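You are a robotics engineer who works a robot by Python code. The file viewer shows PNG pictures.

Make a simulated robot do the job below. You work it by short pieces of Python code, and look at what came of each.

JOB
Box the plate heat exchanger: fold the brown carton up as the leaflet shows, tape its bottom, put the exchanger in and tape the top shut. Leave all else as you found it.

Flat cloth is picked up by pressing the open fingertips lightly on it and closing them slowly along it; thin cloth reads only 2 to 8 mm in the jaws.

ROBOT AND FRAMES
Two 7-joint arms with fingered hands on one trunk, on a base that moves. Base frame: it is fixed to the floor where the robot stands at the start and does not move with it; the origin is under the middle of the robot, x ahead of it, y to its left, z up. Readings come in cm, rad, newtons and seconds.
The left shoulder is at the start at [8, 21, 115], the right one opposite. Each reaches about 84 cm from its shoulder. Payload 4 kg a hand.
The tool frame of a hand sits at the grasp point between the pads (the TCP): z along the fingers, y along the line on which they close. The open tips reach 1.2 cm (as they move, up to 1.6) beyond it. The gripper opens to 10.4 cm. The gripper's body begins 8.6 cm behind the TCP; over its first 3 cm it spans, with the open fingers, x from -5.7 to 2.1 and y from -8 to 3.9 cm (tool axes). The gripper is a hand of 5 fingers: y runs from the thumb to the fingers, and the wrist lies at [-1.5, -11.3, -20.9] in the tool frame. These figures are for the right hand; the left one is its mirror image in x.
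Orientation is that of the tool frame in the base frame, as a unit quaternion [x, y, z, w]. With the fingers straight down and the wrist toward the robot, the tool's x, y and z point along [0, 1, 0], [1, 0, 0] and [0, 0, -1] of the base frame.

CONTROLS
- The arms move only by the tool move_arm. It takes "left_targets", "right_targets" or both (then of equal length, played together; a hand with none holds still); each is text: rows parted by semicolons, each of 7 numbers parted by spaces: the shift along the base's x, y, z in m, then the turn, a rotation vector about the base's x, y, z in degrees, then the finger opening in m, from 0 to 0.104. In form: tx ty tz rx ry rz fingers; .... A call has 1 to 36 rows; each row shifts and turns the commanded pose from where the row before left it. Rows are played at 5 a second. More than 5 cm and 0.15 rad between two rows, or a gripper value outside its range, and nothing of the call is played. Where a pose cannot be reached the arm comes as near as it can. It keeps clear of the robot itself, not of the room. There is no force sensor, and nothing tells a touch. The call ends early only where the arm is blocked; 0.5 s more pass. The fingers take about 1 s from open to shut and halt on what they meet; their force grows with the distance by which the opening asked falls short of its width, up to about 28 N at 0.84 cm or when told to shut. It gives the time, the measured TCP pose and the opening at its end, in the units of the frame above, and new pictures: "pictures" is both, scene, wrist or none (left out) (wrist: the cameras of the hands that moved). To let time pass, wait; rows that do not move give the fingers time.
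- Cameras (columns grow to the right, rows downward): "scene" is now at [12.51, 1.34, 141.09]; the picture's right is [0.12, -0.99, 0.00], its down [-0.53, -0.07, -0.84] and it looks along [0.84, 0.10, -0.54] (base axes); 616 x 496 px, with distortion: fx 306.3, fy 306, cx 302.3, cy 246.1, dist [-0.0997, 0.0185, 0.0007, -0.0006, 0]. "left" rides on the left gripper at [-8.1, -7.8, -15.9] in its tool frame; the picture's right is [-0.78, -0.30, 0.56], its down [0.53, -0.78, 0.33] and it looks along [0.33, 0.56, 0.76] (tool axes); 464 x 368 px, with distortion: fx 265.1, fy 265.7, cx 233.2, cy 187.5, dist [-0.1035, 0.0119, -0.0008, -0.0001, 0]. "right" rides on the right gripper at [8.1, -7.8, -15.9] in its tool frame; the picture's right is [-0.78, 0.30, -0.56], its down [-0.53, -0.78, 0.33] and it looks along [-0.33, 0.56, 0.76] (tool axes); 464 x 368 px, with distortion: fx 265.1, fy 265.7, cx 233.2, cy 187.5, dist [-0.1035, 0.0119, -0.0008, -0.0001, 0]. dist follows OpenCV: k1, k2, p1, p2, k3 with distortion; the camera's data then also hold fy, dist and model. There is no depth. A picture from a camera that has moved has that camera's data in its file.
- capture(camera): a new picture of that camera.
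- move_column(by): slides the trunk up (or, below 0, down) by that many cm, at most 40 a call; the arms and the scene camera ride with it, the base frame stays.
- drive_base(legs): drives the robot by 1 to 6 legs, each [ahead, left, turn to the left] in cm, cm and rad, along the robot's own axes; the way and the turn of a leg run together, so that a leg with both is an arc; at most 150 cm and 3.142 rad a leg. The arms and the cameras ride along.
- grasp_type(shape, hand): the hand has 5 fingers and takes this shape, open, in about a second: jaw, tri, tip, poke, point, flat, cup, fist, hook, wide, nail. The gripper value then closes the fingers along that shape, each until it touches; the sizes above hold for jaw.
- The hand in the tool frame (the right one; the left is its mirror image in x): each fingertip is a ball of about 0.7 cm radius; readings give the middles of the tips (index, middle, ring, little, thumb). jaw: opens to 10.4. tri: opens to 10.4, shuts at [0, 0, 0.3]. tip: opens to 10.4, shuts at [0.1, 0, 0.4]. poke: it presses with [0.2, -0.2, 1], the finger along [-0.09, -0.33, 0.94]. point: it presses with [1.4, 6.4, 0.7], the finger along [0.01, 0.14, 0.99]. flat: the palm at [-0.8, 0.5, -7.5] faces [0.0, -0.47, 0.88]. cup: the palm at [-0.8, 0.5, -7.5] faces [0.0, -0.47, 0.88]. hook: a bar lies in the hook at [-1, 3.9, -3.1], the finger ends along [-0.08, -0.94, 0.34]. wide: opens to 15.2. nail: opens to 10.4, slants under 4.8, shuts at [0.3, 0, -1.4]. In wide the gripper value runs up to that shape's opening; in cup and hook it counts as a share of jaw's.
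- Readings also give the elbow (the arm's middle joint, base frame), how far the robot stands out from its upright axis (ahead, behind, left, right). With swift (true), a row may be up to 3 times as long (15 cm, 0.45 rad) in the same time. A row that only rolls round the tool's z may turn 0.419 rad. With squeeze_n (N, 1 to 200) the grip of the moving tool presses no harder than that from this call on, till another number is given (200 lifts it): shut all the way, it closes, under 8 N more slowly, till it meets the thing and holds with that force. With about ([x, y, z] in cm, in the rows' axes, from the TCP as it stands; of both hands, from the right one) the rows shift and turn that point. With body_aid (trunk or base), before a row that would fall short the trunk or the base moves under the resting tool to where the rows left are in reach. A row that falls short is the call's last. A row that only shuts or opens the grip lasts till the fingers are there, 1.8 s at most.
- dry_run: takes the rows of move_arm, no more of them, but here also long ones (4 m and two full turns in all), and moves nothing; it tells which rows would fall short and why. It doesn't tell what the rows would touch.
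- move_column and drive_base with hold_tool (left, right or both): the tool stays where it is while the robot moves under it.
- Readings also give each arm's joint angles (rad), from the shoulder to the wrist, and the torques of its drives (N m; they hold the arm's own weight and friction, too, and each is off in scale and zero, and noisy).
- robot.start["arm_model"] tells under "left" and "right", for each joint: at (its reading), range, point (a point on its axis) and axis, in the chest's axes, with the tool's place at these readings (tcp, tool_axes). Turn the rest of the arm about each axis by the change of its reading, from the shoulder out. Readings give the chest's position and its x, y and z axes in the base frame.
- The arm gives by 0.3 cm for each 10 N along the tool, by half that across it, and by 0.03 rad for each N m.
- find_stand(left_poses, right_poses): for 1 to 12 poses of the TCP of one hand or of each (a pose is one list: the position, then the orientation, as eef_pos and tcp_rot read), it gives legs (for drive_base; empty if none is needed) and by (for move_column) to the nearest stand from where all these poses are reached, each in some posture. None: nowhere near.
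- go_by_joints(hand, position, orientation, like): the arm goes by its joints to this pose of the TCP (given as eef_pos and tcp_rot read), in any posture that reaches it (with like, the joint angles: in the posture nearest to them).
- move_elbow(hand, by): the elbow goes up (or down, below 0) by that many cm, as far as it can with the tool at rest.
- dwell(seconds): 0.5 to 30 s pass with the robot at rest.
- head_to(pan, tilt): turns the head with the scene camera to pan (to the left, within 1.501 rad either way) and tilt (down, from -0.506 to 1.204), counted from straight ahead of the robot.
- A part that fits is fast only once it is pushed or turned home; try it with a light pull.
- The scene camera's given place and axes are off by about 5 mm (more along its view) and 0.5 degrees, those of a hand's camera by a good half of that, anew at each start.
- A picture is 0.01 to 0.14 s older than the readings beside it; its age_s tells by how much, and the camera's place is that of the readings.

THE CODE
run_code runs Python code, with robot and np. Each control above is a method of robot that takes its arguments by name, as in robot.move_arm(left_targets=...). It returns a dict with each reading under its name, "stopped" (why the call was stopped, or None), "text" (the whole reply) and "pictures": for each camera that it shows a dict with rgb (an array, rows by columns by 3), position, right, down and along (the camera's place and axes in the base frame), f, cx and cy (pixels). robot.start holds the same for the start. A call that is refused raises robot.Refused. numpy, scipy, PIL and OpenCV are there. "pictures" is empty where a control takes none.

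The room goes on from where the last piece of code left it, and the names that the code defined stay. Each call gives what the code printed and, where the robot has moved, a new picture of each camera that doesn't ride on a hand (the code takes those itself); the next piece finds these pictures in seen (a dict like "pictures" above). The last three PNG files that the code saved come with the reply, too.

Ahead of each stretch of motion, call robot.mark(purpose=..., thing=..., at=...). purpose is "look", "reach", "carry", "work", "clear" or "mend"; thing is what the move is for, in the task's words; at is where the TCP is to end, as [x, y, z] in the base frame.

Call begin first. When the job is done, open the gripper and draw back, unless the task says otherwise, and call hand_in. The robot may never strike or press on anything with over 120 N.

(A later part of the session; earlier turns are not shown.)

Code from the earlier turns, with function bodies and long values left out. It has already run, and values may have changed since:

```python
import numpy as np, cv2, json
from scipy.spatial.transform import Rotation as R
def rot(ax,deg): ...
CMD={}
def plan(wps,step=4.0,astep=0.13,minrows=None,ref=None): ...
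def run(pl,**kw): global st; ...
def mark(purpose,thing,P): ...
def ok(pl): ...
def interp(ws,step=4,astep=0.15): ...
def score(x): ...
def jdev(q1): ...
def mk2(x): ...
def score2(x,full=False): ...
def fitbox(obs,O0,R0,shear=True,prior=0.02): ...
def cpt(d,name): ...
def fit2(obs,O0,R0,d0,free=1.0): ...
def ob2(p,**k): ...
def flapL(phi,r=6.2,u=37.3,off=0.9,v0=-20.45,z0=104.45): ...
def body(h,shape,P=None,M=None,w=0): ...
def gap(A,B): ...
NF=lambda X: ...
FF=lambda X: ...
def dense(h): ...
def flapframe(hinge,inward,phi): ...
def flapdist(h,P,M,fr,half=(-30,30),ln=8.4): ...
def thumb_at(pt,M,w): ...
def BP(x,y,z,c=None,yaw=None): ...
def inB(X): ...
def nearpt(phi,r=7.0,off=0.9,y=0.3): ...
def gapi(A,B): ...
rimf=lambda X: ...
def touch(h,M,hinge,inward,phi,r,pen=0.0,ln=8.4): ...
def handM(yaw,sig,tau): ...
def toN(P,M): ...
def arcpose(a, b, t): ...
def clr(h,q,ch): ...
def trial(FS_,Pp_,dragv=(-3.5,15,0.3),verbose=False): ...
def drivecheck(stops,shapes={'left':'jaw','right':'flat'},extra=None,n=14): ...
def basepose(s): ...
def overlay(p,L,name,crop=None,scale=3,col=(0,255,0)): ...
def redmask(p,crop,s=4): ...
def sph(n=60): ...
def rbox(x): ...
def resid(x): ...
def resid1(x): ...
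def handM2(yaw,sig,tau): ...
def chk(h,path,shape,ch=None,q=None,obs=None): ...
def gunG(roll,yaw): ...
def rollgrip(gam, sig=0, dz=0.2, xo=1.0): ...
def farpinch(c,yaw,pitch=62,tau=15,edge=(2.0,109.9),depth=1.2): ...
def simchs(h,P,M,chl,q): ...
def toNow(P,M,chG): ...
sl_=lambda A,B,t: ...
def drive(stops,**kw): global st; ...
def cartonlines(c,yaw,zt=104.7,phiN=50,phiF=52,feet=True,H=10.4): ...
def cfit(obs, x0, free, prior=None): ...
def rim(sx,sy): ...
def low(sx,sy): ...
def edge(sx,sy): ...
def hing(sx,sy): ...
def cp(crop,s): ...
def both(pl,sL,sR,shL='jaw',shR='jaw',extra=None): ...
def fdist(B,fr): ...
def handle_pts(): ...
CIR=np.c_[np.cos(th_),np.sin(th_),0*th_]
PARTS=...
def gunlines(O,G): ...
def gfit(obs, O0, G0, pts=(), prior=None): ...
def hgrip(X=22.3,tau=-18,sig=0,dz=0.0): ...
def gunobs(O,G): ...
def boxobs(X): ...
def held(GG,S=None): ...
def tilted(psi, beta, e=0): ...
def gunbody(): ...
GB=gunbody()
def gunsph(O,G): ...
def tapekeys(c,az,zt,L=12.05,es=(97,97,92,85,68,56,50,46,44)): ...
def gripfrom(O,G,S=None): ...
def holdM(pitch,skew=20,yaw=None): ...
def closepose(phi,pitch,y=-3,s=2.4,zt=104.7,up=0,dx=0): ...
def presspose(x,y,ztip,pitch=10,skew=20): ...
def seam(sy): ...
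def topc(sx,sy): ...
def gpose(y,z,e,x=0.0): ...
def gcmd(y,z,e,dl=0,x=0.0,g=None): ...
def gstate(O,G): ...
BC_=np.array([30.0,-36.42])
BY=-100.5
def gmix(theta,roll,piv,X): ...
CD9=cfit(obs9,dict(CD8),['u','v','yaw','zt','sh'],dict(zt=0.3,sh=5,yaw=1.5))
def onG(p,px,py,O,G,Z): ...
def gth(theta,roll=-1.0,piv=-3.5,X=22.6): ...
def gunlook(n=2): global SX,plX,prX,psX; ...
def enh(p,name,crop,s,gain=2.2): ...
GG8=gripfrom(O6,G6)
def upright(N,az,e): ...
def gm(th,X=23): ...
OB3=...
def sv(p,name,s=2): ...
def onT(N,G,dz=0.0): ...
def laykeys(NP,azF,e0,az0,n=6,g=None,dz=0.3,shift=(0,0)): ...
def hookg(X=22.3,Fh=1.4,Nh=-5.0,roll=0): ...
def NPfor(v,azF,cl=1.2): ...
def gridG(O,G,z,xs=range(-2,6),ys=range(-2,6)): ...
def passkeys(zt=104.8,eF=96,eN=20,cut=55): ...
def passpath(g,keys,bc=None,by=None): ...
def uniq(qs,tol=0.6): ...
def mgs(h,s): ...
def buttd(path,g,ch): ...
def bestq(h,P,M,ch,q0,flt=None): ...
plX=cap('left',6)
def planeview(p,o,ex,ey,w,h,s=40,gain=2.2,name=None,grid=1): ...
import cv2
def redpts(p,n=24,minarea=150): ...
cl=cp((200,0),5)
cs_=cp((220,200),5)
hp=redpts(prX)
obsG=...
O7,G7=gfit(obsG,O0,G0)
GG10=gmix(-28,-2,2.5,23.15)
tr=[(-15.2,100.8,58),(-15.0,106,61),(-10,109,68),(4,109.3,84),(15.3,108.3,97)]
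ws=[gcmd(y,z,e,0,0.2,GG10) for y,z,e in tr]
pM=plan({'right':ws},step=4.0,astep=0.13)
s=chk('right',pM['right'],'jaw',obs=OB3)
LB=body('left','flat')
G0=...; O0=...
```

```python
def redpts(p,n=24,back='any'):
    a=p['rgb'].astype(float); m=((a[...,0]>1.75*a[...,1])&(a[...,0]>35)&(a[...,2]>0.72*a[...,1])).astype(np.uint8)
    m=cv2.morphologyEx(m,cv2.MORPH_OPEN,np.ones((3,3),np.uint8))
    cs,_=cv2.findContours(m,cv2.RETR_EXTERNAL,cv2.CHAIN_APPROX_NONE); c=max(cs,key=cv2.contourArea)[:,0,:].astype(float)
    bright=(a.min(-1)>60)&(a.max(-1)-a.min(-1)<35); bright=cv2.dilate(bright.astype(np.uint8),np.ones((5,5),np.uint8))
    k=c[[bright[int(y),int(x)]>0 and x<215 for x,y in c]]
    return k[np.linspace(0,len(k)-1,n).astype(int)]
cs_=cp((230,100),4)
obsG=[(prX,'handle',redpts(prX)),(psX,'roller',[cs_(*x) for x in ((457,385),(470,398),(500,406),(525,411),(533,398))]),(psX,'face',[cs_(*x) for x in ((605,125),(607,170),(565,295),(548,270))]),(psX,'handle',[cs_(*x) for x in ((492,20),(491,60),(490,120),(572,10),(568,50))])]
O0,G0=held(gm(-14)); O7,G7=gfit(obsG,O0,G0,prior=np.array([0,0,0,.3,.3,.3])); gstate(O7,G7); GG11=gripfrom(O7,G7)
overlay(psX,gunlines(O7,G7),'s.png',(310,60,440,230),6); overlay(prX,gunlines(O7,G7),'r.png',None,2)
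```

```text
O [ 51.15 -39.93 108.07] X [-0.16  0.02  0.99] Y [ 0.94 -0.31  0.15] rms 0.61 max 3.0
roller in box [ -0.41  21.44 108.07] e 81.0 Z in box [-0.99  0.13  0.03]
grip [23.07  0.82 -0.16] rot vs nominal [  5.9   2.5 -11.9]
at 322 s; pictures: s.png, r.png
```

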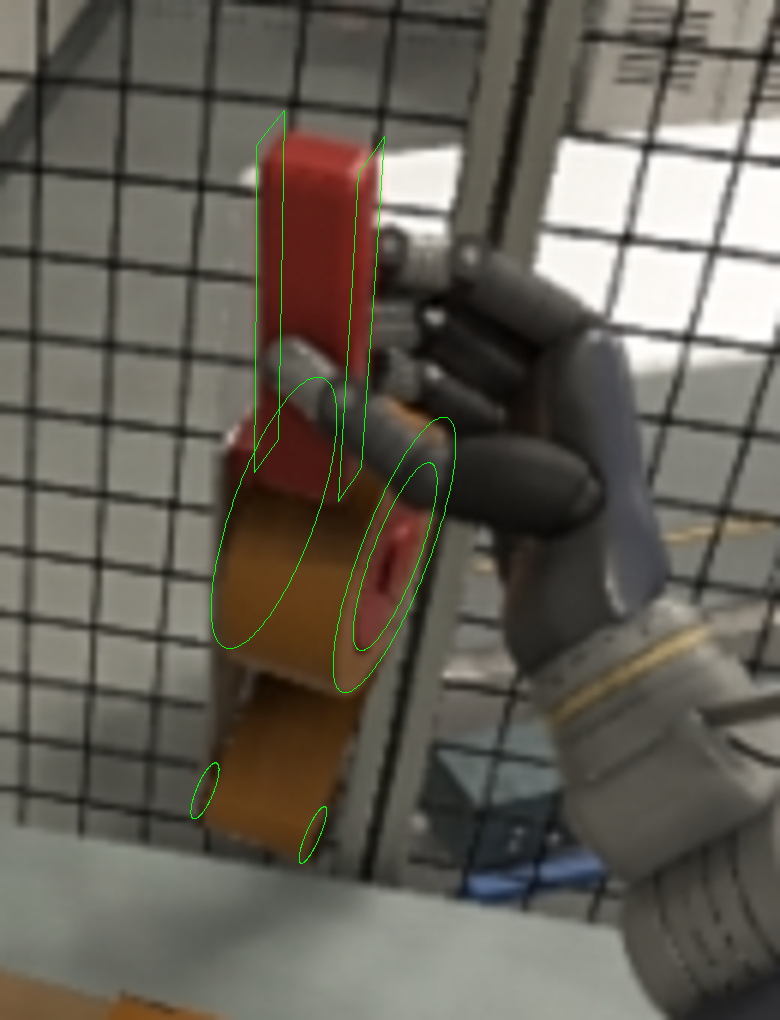

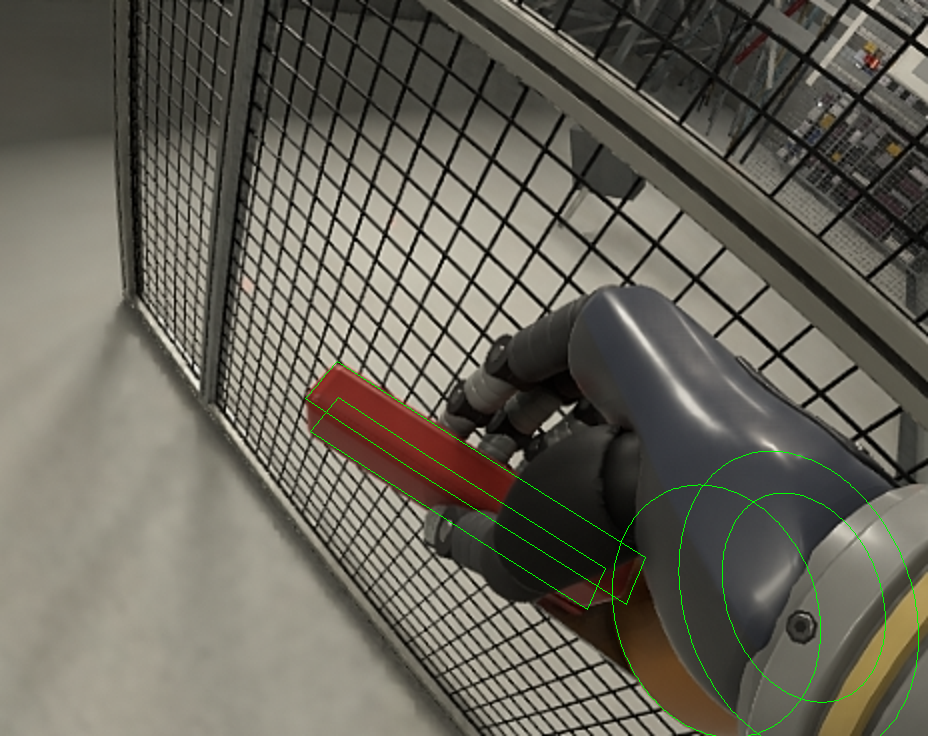

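```python
def g2(th,roll=4.0,piv=2.5,X=23.1):
    n=hgrip(22.4,-18); return np.array([X,0.75,-0.15]),R.from_rotvec(np.radians([roll,piv,th])).as_matrix()@n[1]
def thfree(e):
    Mg=3.3*(0.115*np.cos(np.radians(e))+0.031*np.sin(np.radians(e))); return float(np.interp(Mg,[-0.45,0,0.16,0.39],[11,-2,-12,-28]))
print([(e,round(thfree(e),1)) for e in (20,40,50,60,70,81,90,98)])
ks=[(18.5,104.5,93,-8),(17.0,99.8,98,-6),(13.45,99.4,98,3)]
ws=[gcmd(y,z,e,0,0.0,g2(t)) for y,z,e,t in ks]
pM=plan({'right':ws},step=[3.5,3,1.5],astep=[0.12,0.1,0.07])
s=chk('right',pM['right'],'jaw',obs=OB3); print(mgs('right',s),len(s))
if ok(pM):
    mark('work','tape gun: set the roller on the far end wall',ws[-1][0]); run(pM); gunlook(3)
    O0,G0=held(g2(3)); gstate(O0,G0)
    overlay(psX,gunlines(O0,G0),'s.png',(270,80,430,300),5); overlay(prX,gunlines(O0,G0),'r.png',None,2)
```

```text
[(20, -28.0), (40, -25.7), (50, -23.3), (60, -20.2), (70, -16.6), (81, -12.0), (90, -8.4), (98, -5.0)]
right {'armbox': 8.9, 'handbox': 7.4, 'armleaf': 7.5, 'handleaf': 7.0, 'armtable': 13.2, 'handtable': 21.6, 'lowz': 107.64, 'e': np.float64(0.01), 'marg': 0.62} qend [ 0.65  0.47 -0.59  1.41  1.95 -0.42  0.26] elb [  6. -67. 105.]
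[1.22 1.52 1.97 1.13 0.62 1.39 2.61] 8
dry [8] every row is in reach
right fingertips at the last pose, as now bent (base frame): [[109.3, 16.4, 123.0], [108.8, 16.8, 121.2], [108.4, 17.0, 119.6], [108.8, 16.5, 117.8], [106.0, 15.9, 122.1]]
right tcp [ 46.88 -39.45 122.27] err [-0.21  0.29  0.1 ] rot [-0.03 -0.52 -0.33] w 1.25 elbow [  5.38 -67.39 105.16] q [0.675, 0.468, -0.634, 1.429, 1.976, -0.398, 0.241]
[[0.62, 1.19, 0.32], [-1.13, 1.28, 0.3], [-2.8, 1.31, 0.14], [-4.25, 1.56, -1.18], [-0.72, -1.78, 0.22]] [-1.63, 11.33, 2.84, 8.54, 1.07, -0.5, 0.44]
roller in box [-0.3  13.39 99.46] e 97.5 Z in box [-1.    0.01  0.  ]
at 325 s; pictures: scene, s.png, r.png
```

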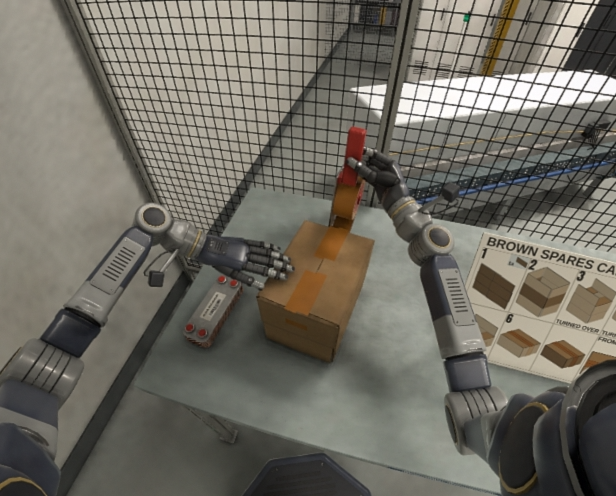

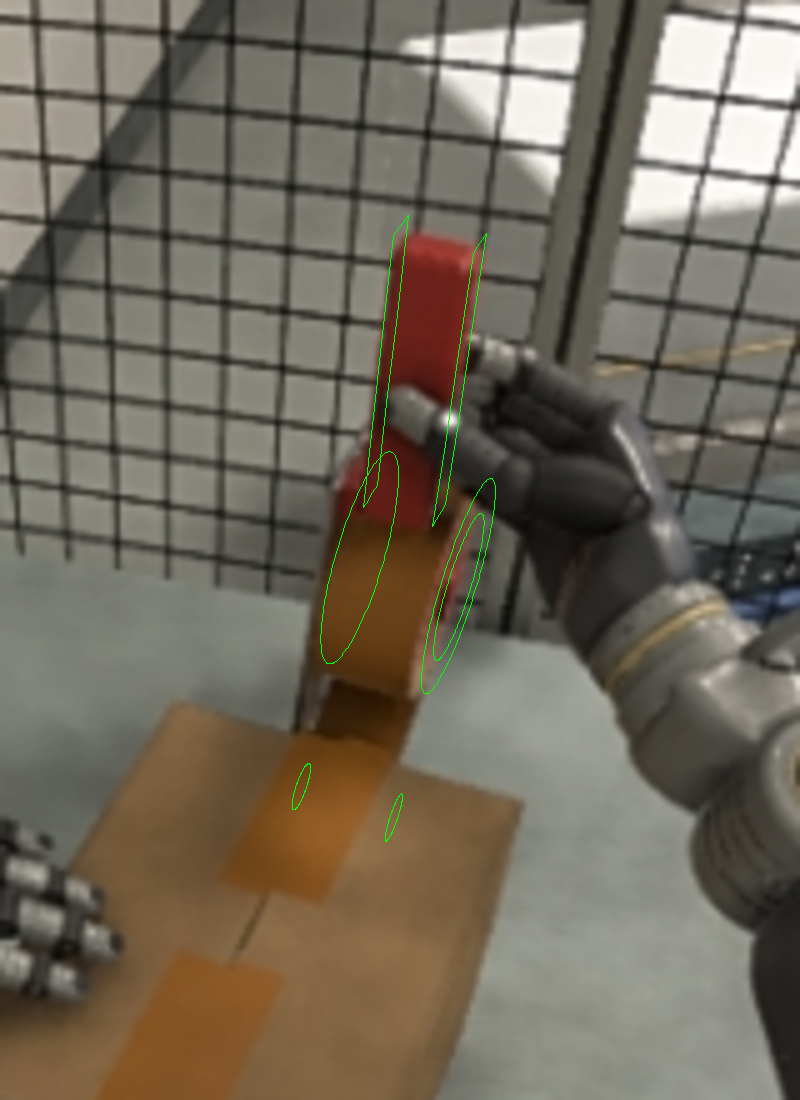

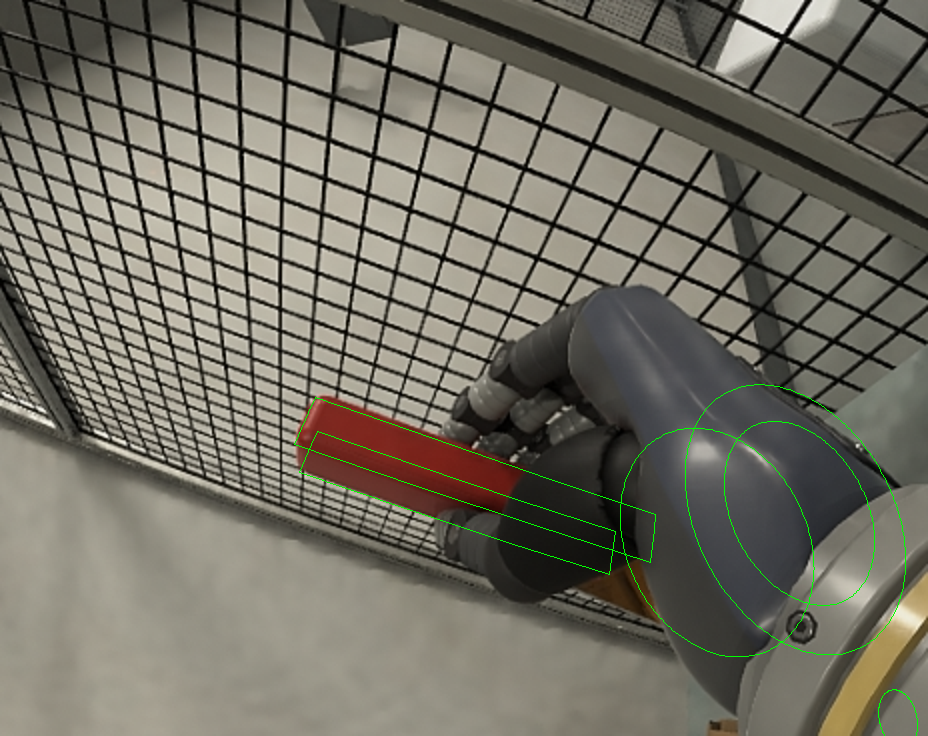

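```python
ks=[(13.45,104.2,96,4),(13.1,105.6,84,4),(12.0,106.0,68,3),(8.5,106.0,58,1),(0,105.9,54,0),(-9,106.0,52,-1),(-12.0,106.05,50,-7),(-13.6,105.9,48,-18),(-15.1,104.2,46,-23)]
ws=[gcmd(y,z,e,0,0.4,g2(t)) for y,z,e,t in ks]
pM=plan({'right':ws},step=[1.3,2.0,2.2,2.2,2,2,1.5,1.5,1.5],astep=0.1)
s=chk('right',pM['right'],'jaw',obs=OB3); print(mgs('right',s),len(s),'q6',[round(x[0][5],2) for x in s])
LB=body('left','flat'); print(min(gap(gunsph(*gpose(y,z,e,0.4)),LB) for y,z,e,t in ks))
if ok(pM) and max(x[1] for x in s)<0.2 and mgs('right',s).min()>0.2:
    mark('work','tape the bottom seam',ws[-1][0]); run(pM); gunlook(3)
    O0,G0=held(g2(-23)); gstate(O0,G0)
    overlay(plX,gunlines(O0,G0),'l.png',(180,0,380,170),5); overlay(psX,gunlines(O0,G0),'s.png',(220,200,390,400),5); overlay(prX,gunlines(O0,G0),'r.png',None,2)
```

```text
right {'armbox': 8.9, 'handbox': 7.8, 'armleaf': 10.5, 'handleaf': 10.0, 'armtable': 11.0, 'handtable': 18.0, 'lowz': 103.99, 'e': np.float64(0.02), 'marg': 0.43} qend [ 0.44 -0.69 -0.51  2.07  1.98 -1.34 -1.58] elb [-26. -62. 111.]
[1.08 0.43 1.78 0.43 0.68 0.66 1.42] 34 q6 [np.float64(-0.38), np.float64(-0.36), np.float64(-0.34), np.float64(-0.32), np.float64(-0.35), np.float64(-0.37), np.float64(-0.4), np.float64(-0.44), np.float64(-0.49), np.float64(-0.54), np.float64(-0.6), np.float64(-0.64), np.float64(-0.68), np.float64(-0.73), np.float64(-0.78), np.float64(-0.8), np.float64(-0.82), np.float64(-0.85), np.float64(-0.88), np.float64(-0.91), np.float64(-0.93), np.float64(-0.96), np.float64(-0.98), np.float64(-1.01), np.float64(-1.03), np.float64(-1.07), np.float64(-1.11), np.float64(-1.14), np.float64(-1.18), np.float64(-1.21), np.float64(-1.25), np.float64(-1.28), np.float64(-1.31), np.float64(-1.34)]
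2.9767256468969334
dry [34] every row is in reach
right fingertips at the last pose, as now bent (base frame): [[60.4, 7.0, 122.7], [62.0, 7.8, 122.3], [63.4, 8.5, 121.9], [65.2, 8.2, 121.7], [60.8, 7.2, 119.5]]
right tcp [ -0.5  -31.16 121.39] err [-0.31  0.22  0.05] rot [-0.05  0.33  0.32] w 1.14 elbow [-26.08 -62.77 110.78] q [0.41, -0.693, -0.504, 2.066, 1.997, -1.332, -1.588]
[[0.47, 1.62, 0.49], [-1.06, 0.65, -0.02], [-2.64, 0.93, -0.23], [-4.31, 0.92, -1.32], [1.1, -1.63, 0.3]] [-0.99, -2.59, -1.51, 8.31, 1.38, -0.82, -0.19]
roller in box [  0.18 -15.54 104.17] e 46.3 Z in box [-1.   -0.01 -0.  ]
at 332 s; pictures: scene, l.png, s.png, r.png
```

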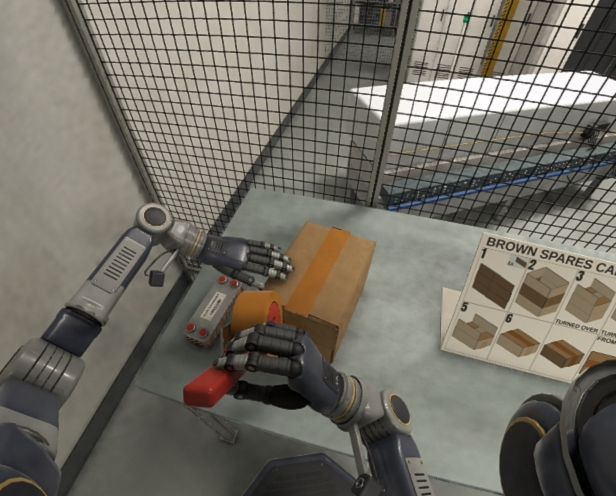

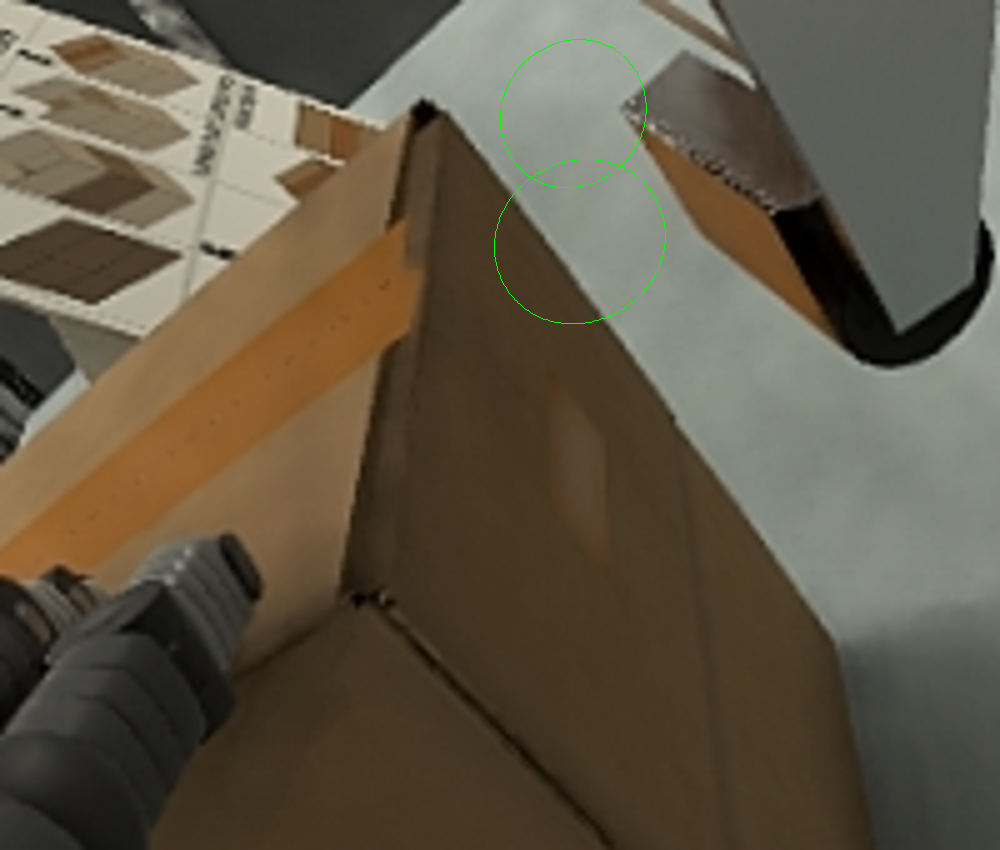

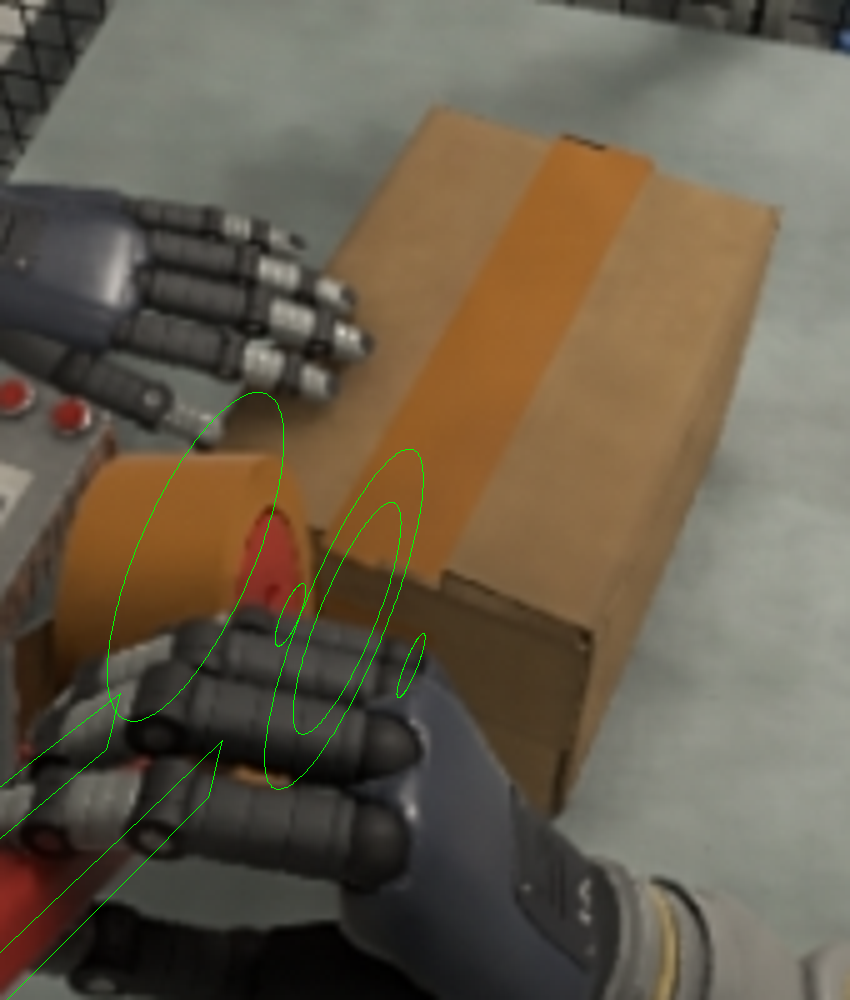

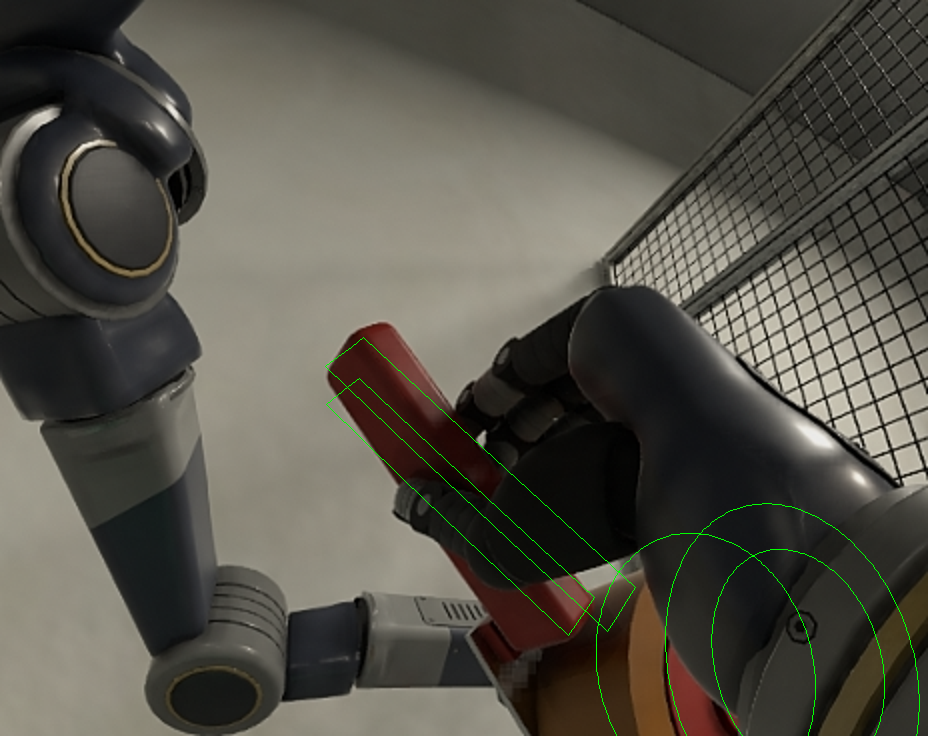

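```python
cl=cp((180,0),5); cs_=cp((220,200),5)
PARTS['roller']=np.r_[CIR*1.2+[0,0,2.5],CIR*1.2+[0,0,-2.5]] if False else PARTS['roller']
obsG=[(prX,'handle',redpts(prX)),(plX,'rend' if False else 'roller',[cl(*x) for x in ((993,255),(975,315),(935,355),(890,368),(845,350),(770,293),(705,238))]),
 (psX,'roll',[cs_(*x) for x in ((115,456),(190,455),(265,456),(72,520),(57,600),(305,530),(315,600))]),(psX,'hub',[cs_(*x) for x in ((272,507),(243,550),(298,560),(237,595))])]
O0,G0=held(g2(-33,-12,0)); O7,G7=gfit(obsG,O0,G0); gstate(O7,G7); GG12=gripfrom(O7,G7)
overlay(plX,gunlines(O7,G7)+cartonlines(BC_,BY,104.8,90,90),'l.png',(180,0,400,250),4); overlay(psX,gunlines(O7,G7)+cartonlines(BC_,BY,104.8,90,90),'s.png',(170,200,390,420),4.5); overlay(prX,gunlines(O7,G7),'r.png',None,2)
print(CD9)
```

```text
O [ 12.1  -31.29 102.07] X [-0.58  0.01  0.81] Y [0.81 0.15 0.57] rms 1.03 max 3.5
roller in box [ -1.78 -18.54 102.07] e 54.9 Z in box [-0.95 -0.29 -0.1 ]
grip [23.04  0.91 -0.28] rot vs nominal [-10.7  -7.5 -30.6]
{'u': np.float64(30.184853074538776), 'v': np.float64(-36.601433397366144), 'yaw': np.float64(-98.86219669242773), 'zt': np.float64(104.21841831006783), 'sh': np.float64(-0.24304209636877516), 'pN': np.float64(41.38761634348843), 'pF': np.float64(41.79005132119491)}
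at 332 s; pictures: l.png, s.png, r.png
```

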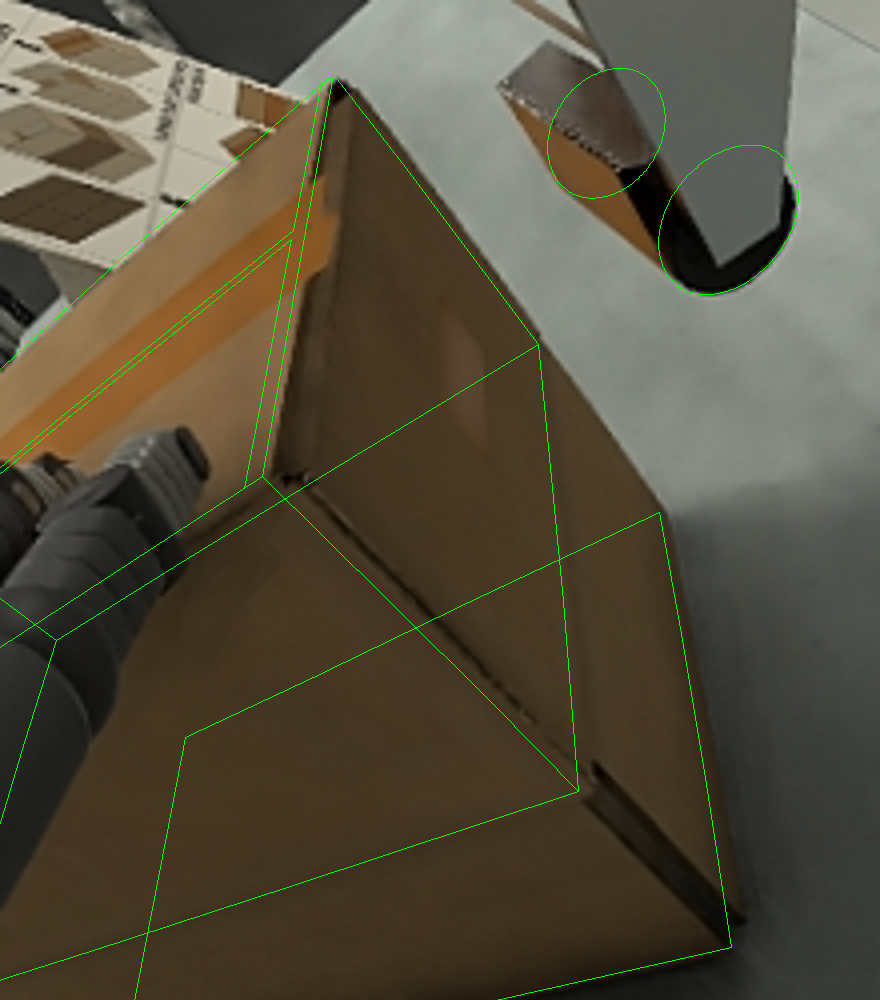

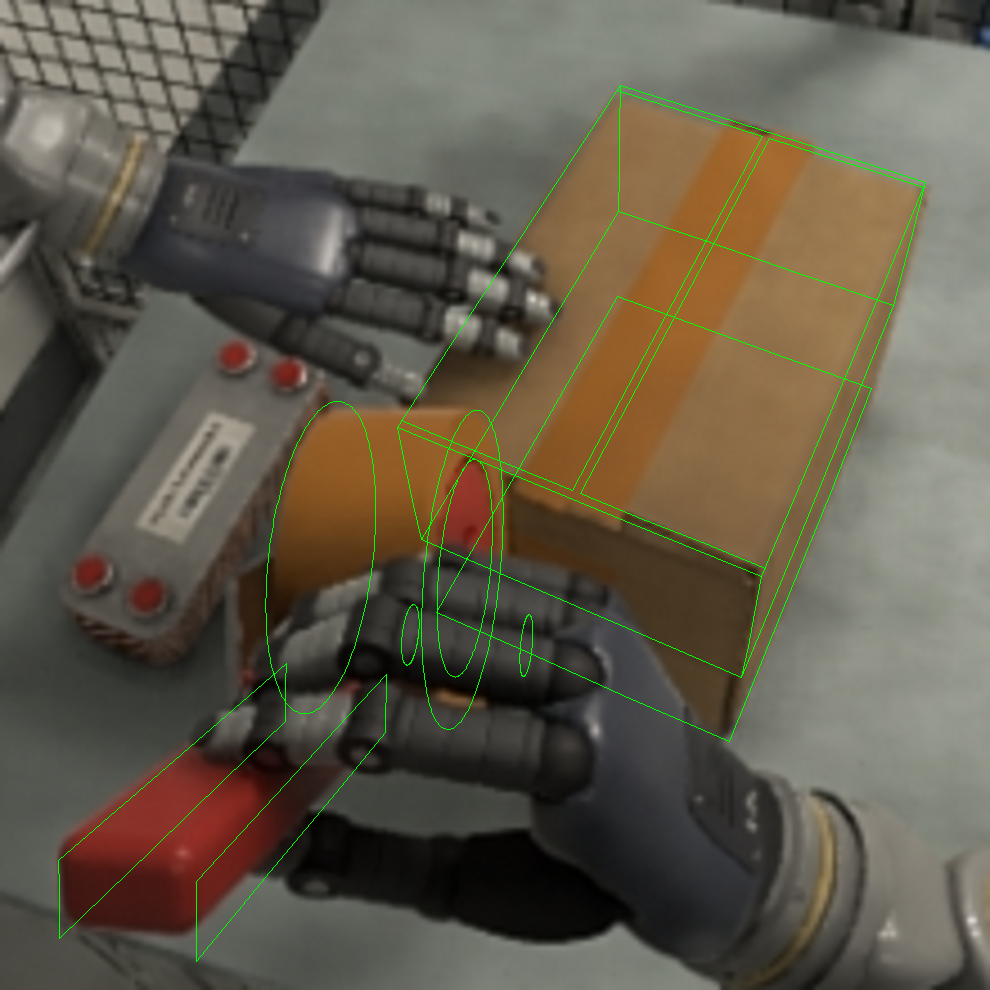

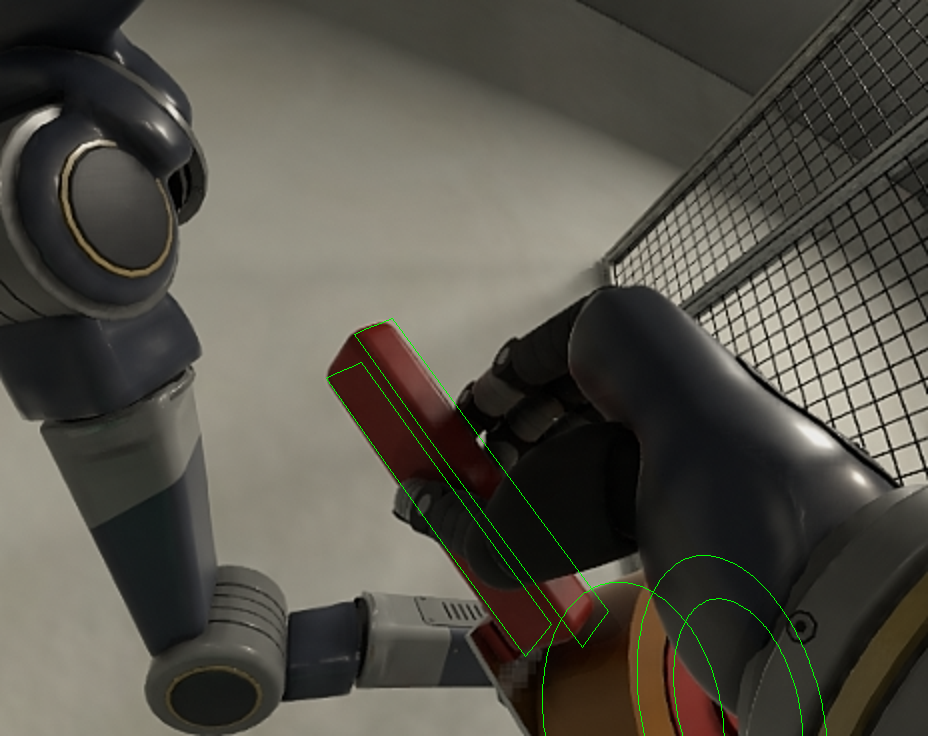

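```python
def gth_(g,dth): return g[0],R.from_rotvec([0,0,np.radians(dth)]).as_matrix()@g[1]
ws=[gcmd(-14.5,104.2,46,0,0.3,GG12)]
pM=plan({'right':ws},step=1.5,astep=0.07)
s=chk('right',pM['right'],'jaw',obs=OB3); print(mgs('right',s),len(s))
if ok(pM):
    mark('work','tape gun: roller to the near end wall',ws[-1][0]); run(pM); gunlook(3)
    O0,G0=held(GG12); gstate(O0,G0)
    overlay(plX,gunlines(O0,G0),'l.png',(220,0,360,140),6); overlay(psX,gunlines(O0,G0),'s.png',(200,220,380,420),5); overlay(prX,gunlines(O0,G0),'r.png',None,2)
```

```text
right {'armbox': 13.1, 'handbox': 12.3, 'armleaf': 33.1, 'handleaf': 32.6, 'armtable': 16.8, 'handtable': 16.4, 'lowz': 102.37, 'e': np.float64(0.0), 'marg': 0.35} qend [ 0.5  -0.81 -0.54  2.02  2.07 -1.39 -2.  ] elb [-28. -61. 113.]
[1.37 0.35 2.02 0.51 0.79 0.62 1.01] 5
dry [5] every row is in reach
right fingertips at the last pose, as now bent (base frame): [[61.2, 7.1, 123.1], [62.7, 7.2, 122.0], [64.3, 7.4, 122.0], [66.2, 6.9, 121.7], [60.2, 7.0, 120.0]]
right tcp [  0.38 -31.41 121.48] err [-0.17  0.13  0.07] rot [-0.13 -0.02  0.42] w 1.16 elbow [-27.97 -62.22 112.94] q [0.429, -0.789, -0.518, 2.021, 2.112, -1.358, -2.023]
[[0.47, 1.62, 0.49], [-0.99, 0.94, 0.14], [-2.64, 0.93, -0.23], [-4.31, 0.92, -1.32], [0.87, -1.57, 0.34]] [-0.75, -4.26, -2.17, 8.06, 0.95, -0.98, -0.16]
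roller in box [  0.12 -14.68 104.29] e 46.0 Z in box [-1.   -0.01 -0.  ]
at 334 s; pictures: scene, l.png, s.png, r.png
```

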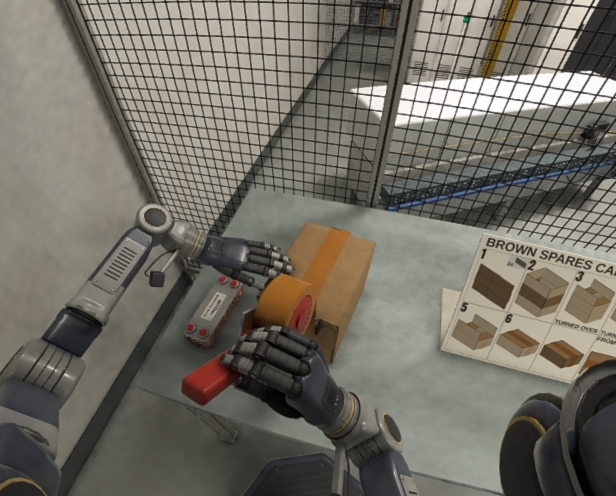

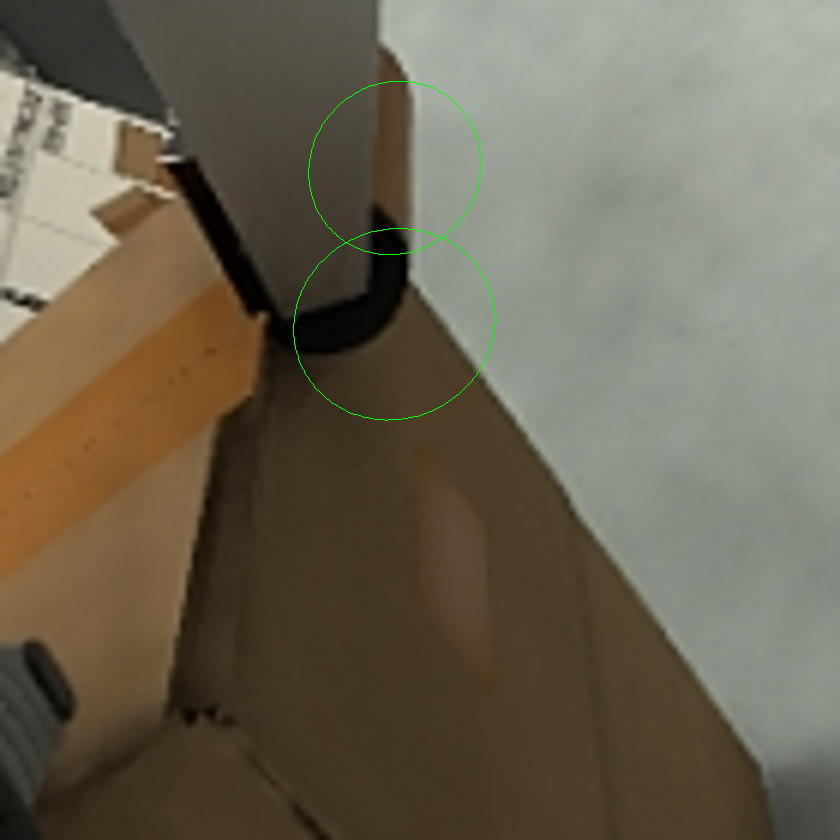

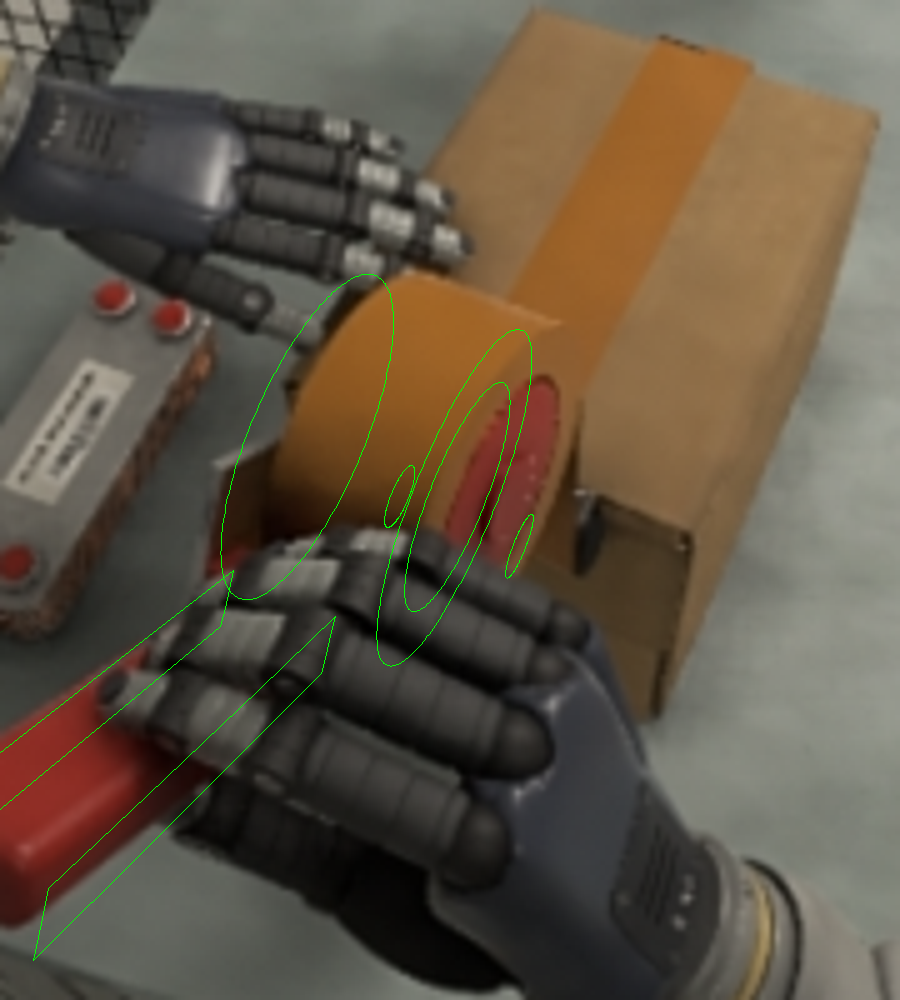

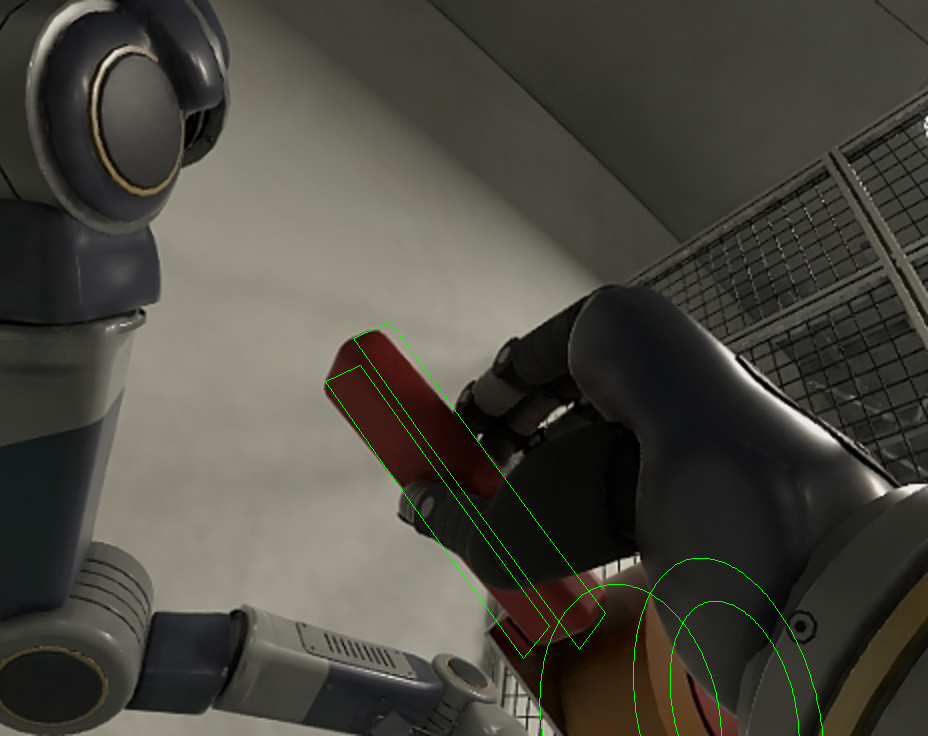

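```python
cl=cp((220,0),6); cs_=cp((200,220),5)
obsG=[(prX,'handle',redpts(prX)),(plX,'roller',[cl(*x) for x in ((408,270),(385,320),(350,347),(315,355),(280,340),(410,150),(405,70),(385,45))]),
 (psX,'roll',[cs_(*x) for x in ((410,270),(480,297),(552,322),(330,335),(280,430),(578,380))]),(psX,'hub',[cs_(*x) for x in ((545,378),(558,410),(480,430),(448,520),(540,505))]),(psX,'rend',[cs_(*x) for x in ((603,520),(585,572),(577,550),(598,555))])]
O0,G0=held(g2(-28,-4,-1)); O7,G7=gfit(obsG,O0,G0); gstate(O7,G7); GG13=gripfrom(O7,G7)
c4=cp((170,200),4.5); c5=cp((180,0),4)
overlay(plX,gunlines(O7,G7),'l.png',(220,0,360,140),6); overlay(psX,gunlines(O7,G7),'s.png',(200,220,380,420),5)
```

```text
O [ 15.89 -36.35 104.99] X [-0.69  0.22  0.69] Y [ 0.68 -0.1   0.72] rms 7.5 max 26.9
roller in box [  2.51 -13.89 104.99] e 43.5 Z in box [-1.    0.05 -0.08]
grip [23.16  0.84 -0.06] rot vs nominal [-12.6  -2.7 -27.6]
at 334 s; pictures: l.png, s.png
```

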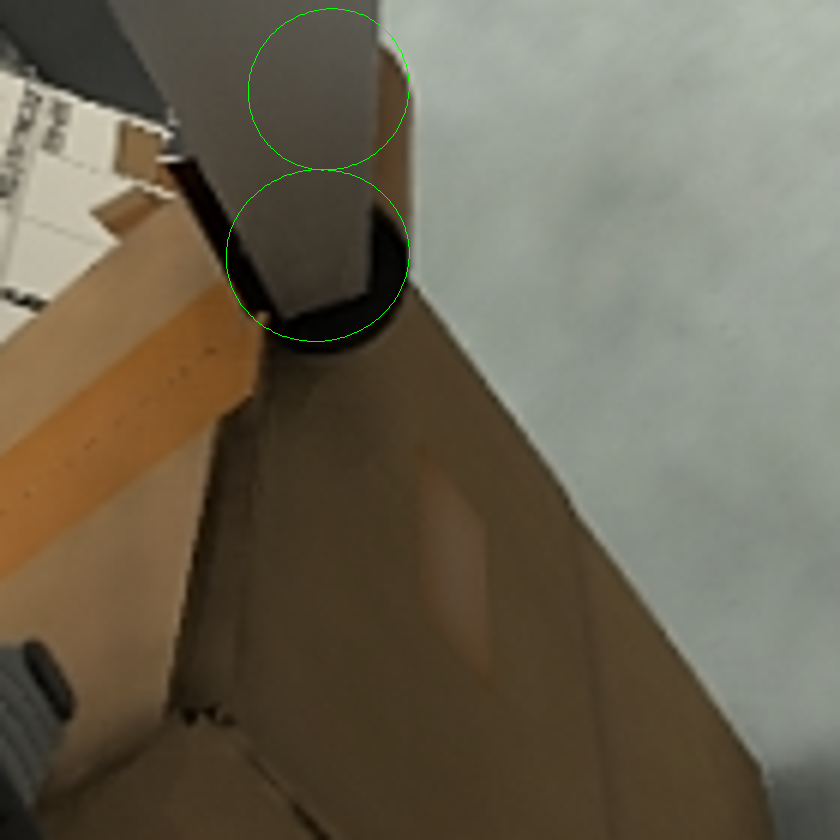

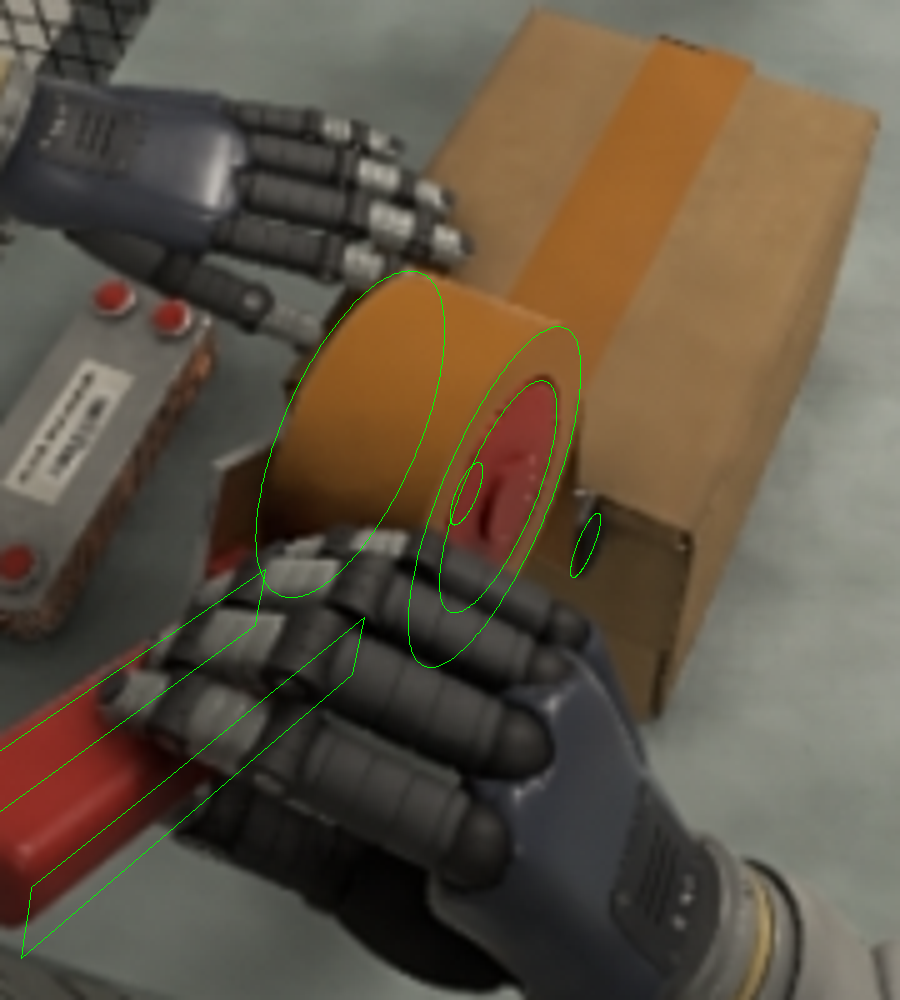

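```python
Rb=rot('z',BY); P0,M0=CMD['right']; N0=np.array([2.5,-13.9,105.0])
Fs=[(0.2,-14.2,103.9),(0.2,-12.5,104.6),(0.2,-12.3,103.0),(0.2,-12.0,101.1)]
ws=[(P0+Rb@(np.array(F)-N0),M0,0.0) for F in Fs]
pM=plan({'right':ws},step=[1.5,0.7,0.7,0.7],astep=0.07)
s=chk('right',pM['right'],'jaw',obs=OB3); print(mgs('right',s),len(s))
if ok(pM):
    mark('work','tape the near end wall',ws[-1][0]); run(pM); gunlook(4)
    O0,G0=held(GG13); gstate(O0,G0)
    enh(plX,'l.png',(220,0,360,140),6,1.8); overlay(psX,gunlines(O0,G0),'s.png',(200,220,380,420),5); overlay(prX,gunlines(O0,G0),'r.png',None,2)
```

```text
right {'armbox': 11.5, 'handbox': 10.0, 'armleaf': 32.1, 'handleaf': 31.7, 'armtable': 12.9, 'handtable': 12.5, 'lowz': 98.47, 'e': np.float64(0.01), 'marg': 0.4} qend [ 0.52 -0.65 -0.59  1.83  2.14 -1.37 -2.07] elb [-25. -61. 110.]
[1.35 0.4  1.94 0.61 0.72 0.64 0.92] 11
dry [11] every row is in reach
right fingertips at the last pose, as now bent (base frame): [[62.6, 9.7, 119.2], [64.1, 9.8, 118.3], [65.8, 10.1, 118.1], [67.6, 9.5, 117.8], [61.9, 9.7, 116.1]]
right tcp [  2.56 -29.45 117.51] err [-0.28  0.18  0.  ] rot [0.08 0.28 0.1 ] w 1.21 elbow [-25.3  -61.38 110.22] q [0.482, -0.653, -0.578, 1.836, 2.162, -1.354, -2.08]
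[[0.66, 1.68, 0.41], [-1.03, 0.82, 0.24], [-2.64, 0.93, -0.23], [-4.31, 0.92, -1.32], [0.9, -1.64, 0.27]] [0.45, -1.87, -0.53, 8.08, 0.95, -0.44, -0.44]
roller in box [  0.23 -12.21 100.92] e 43.9 Z in box [-1.    0.06 -0.07]
at 337 s; pictures: scene, l.png, s.png, r.png
```

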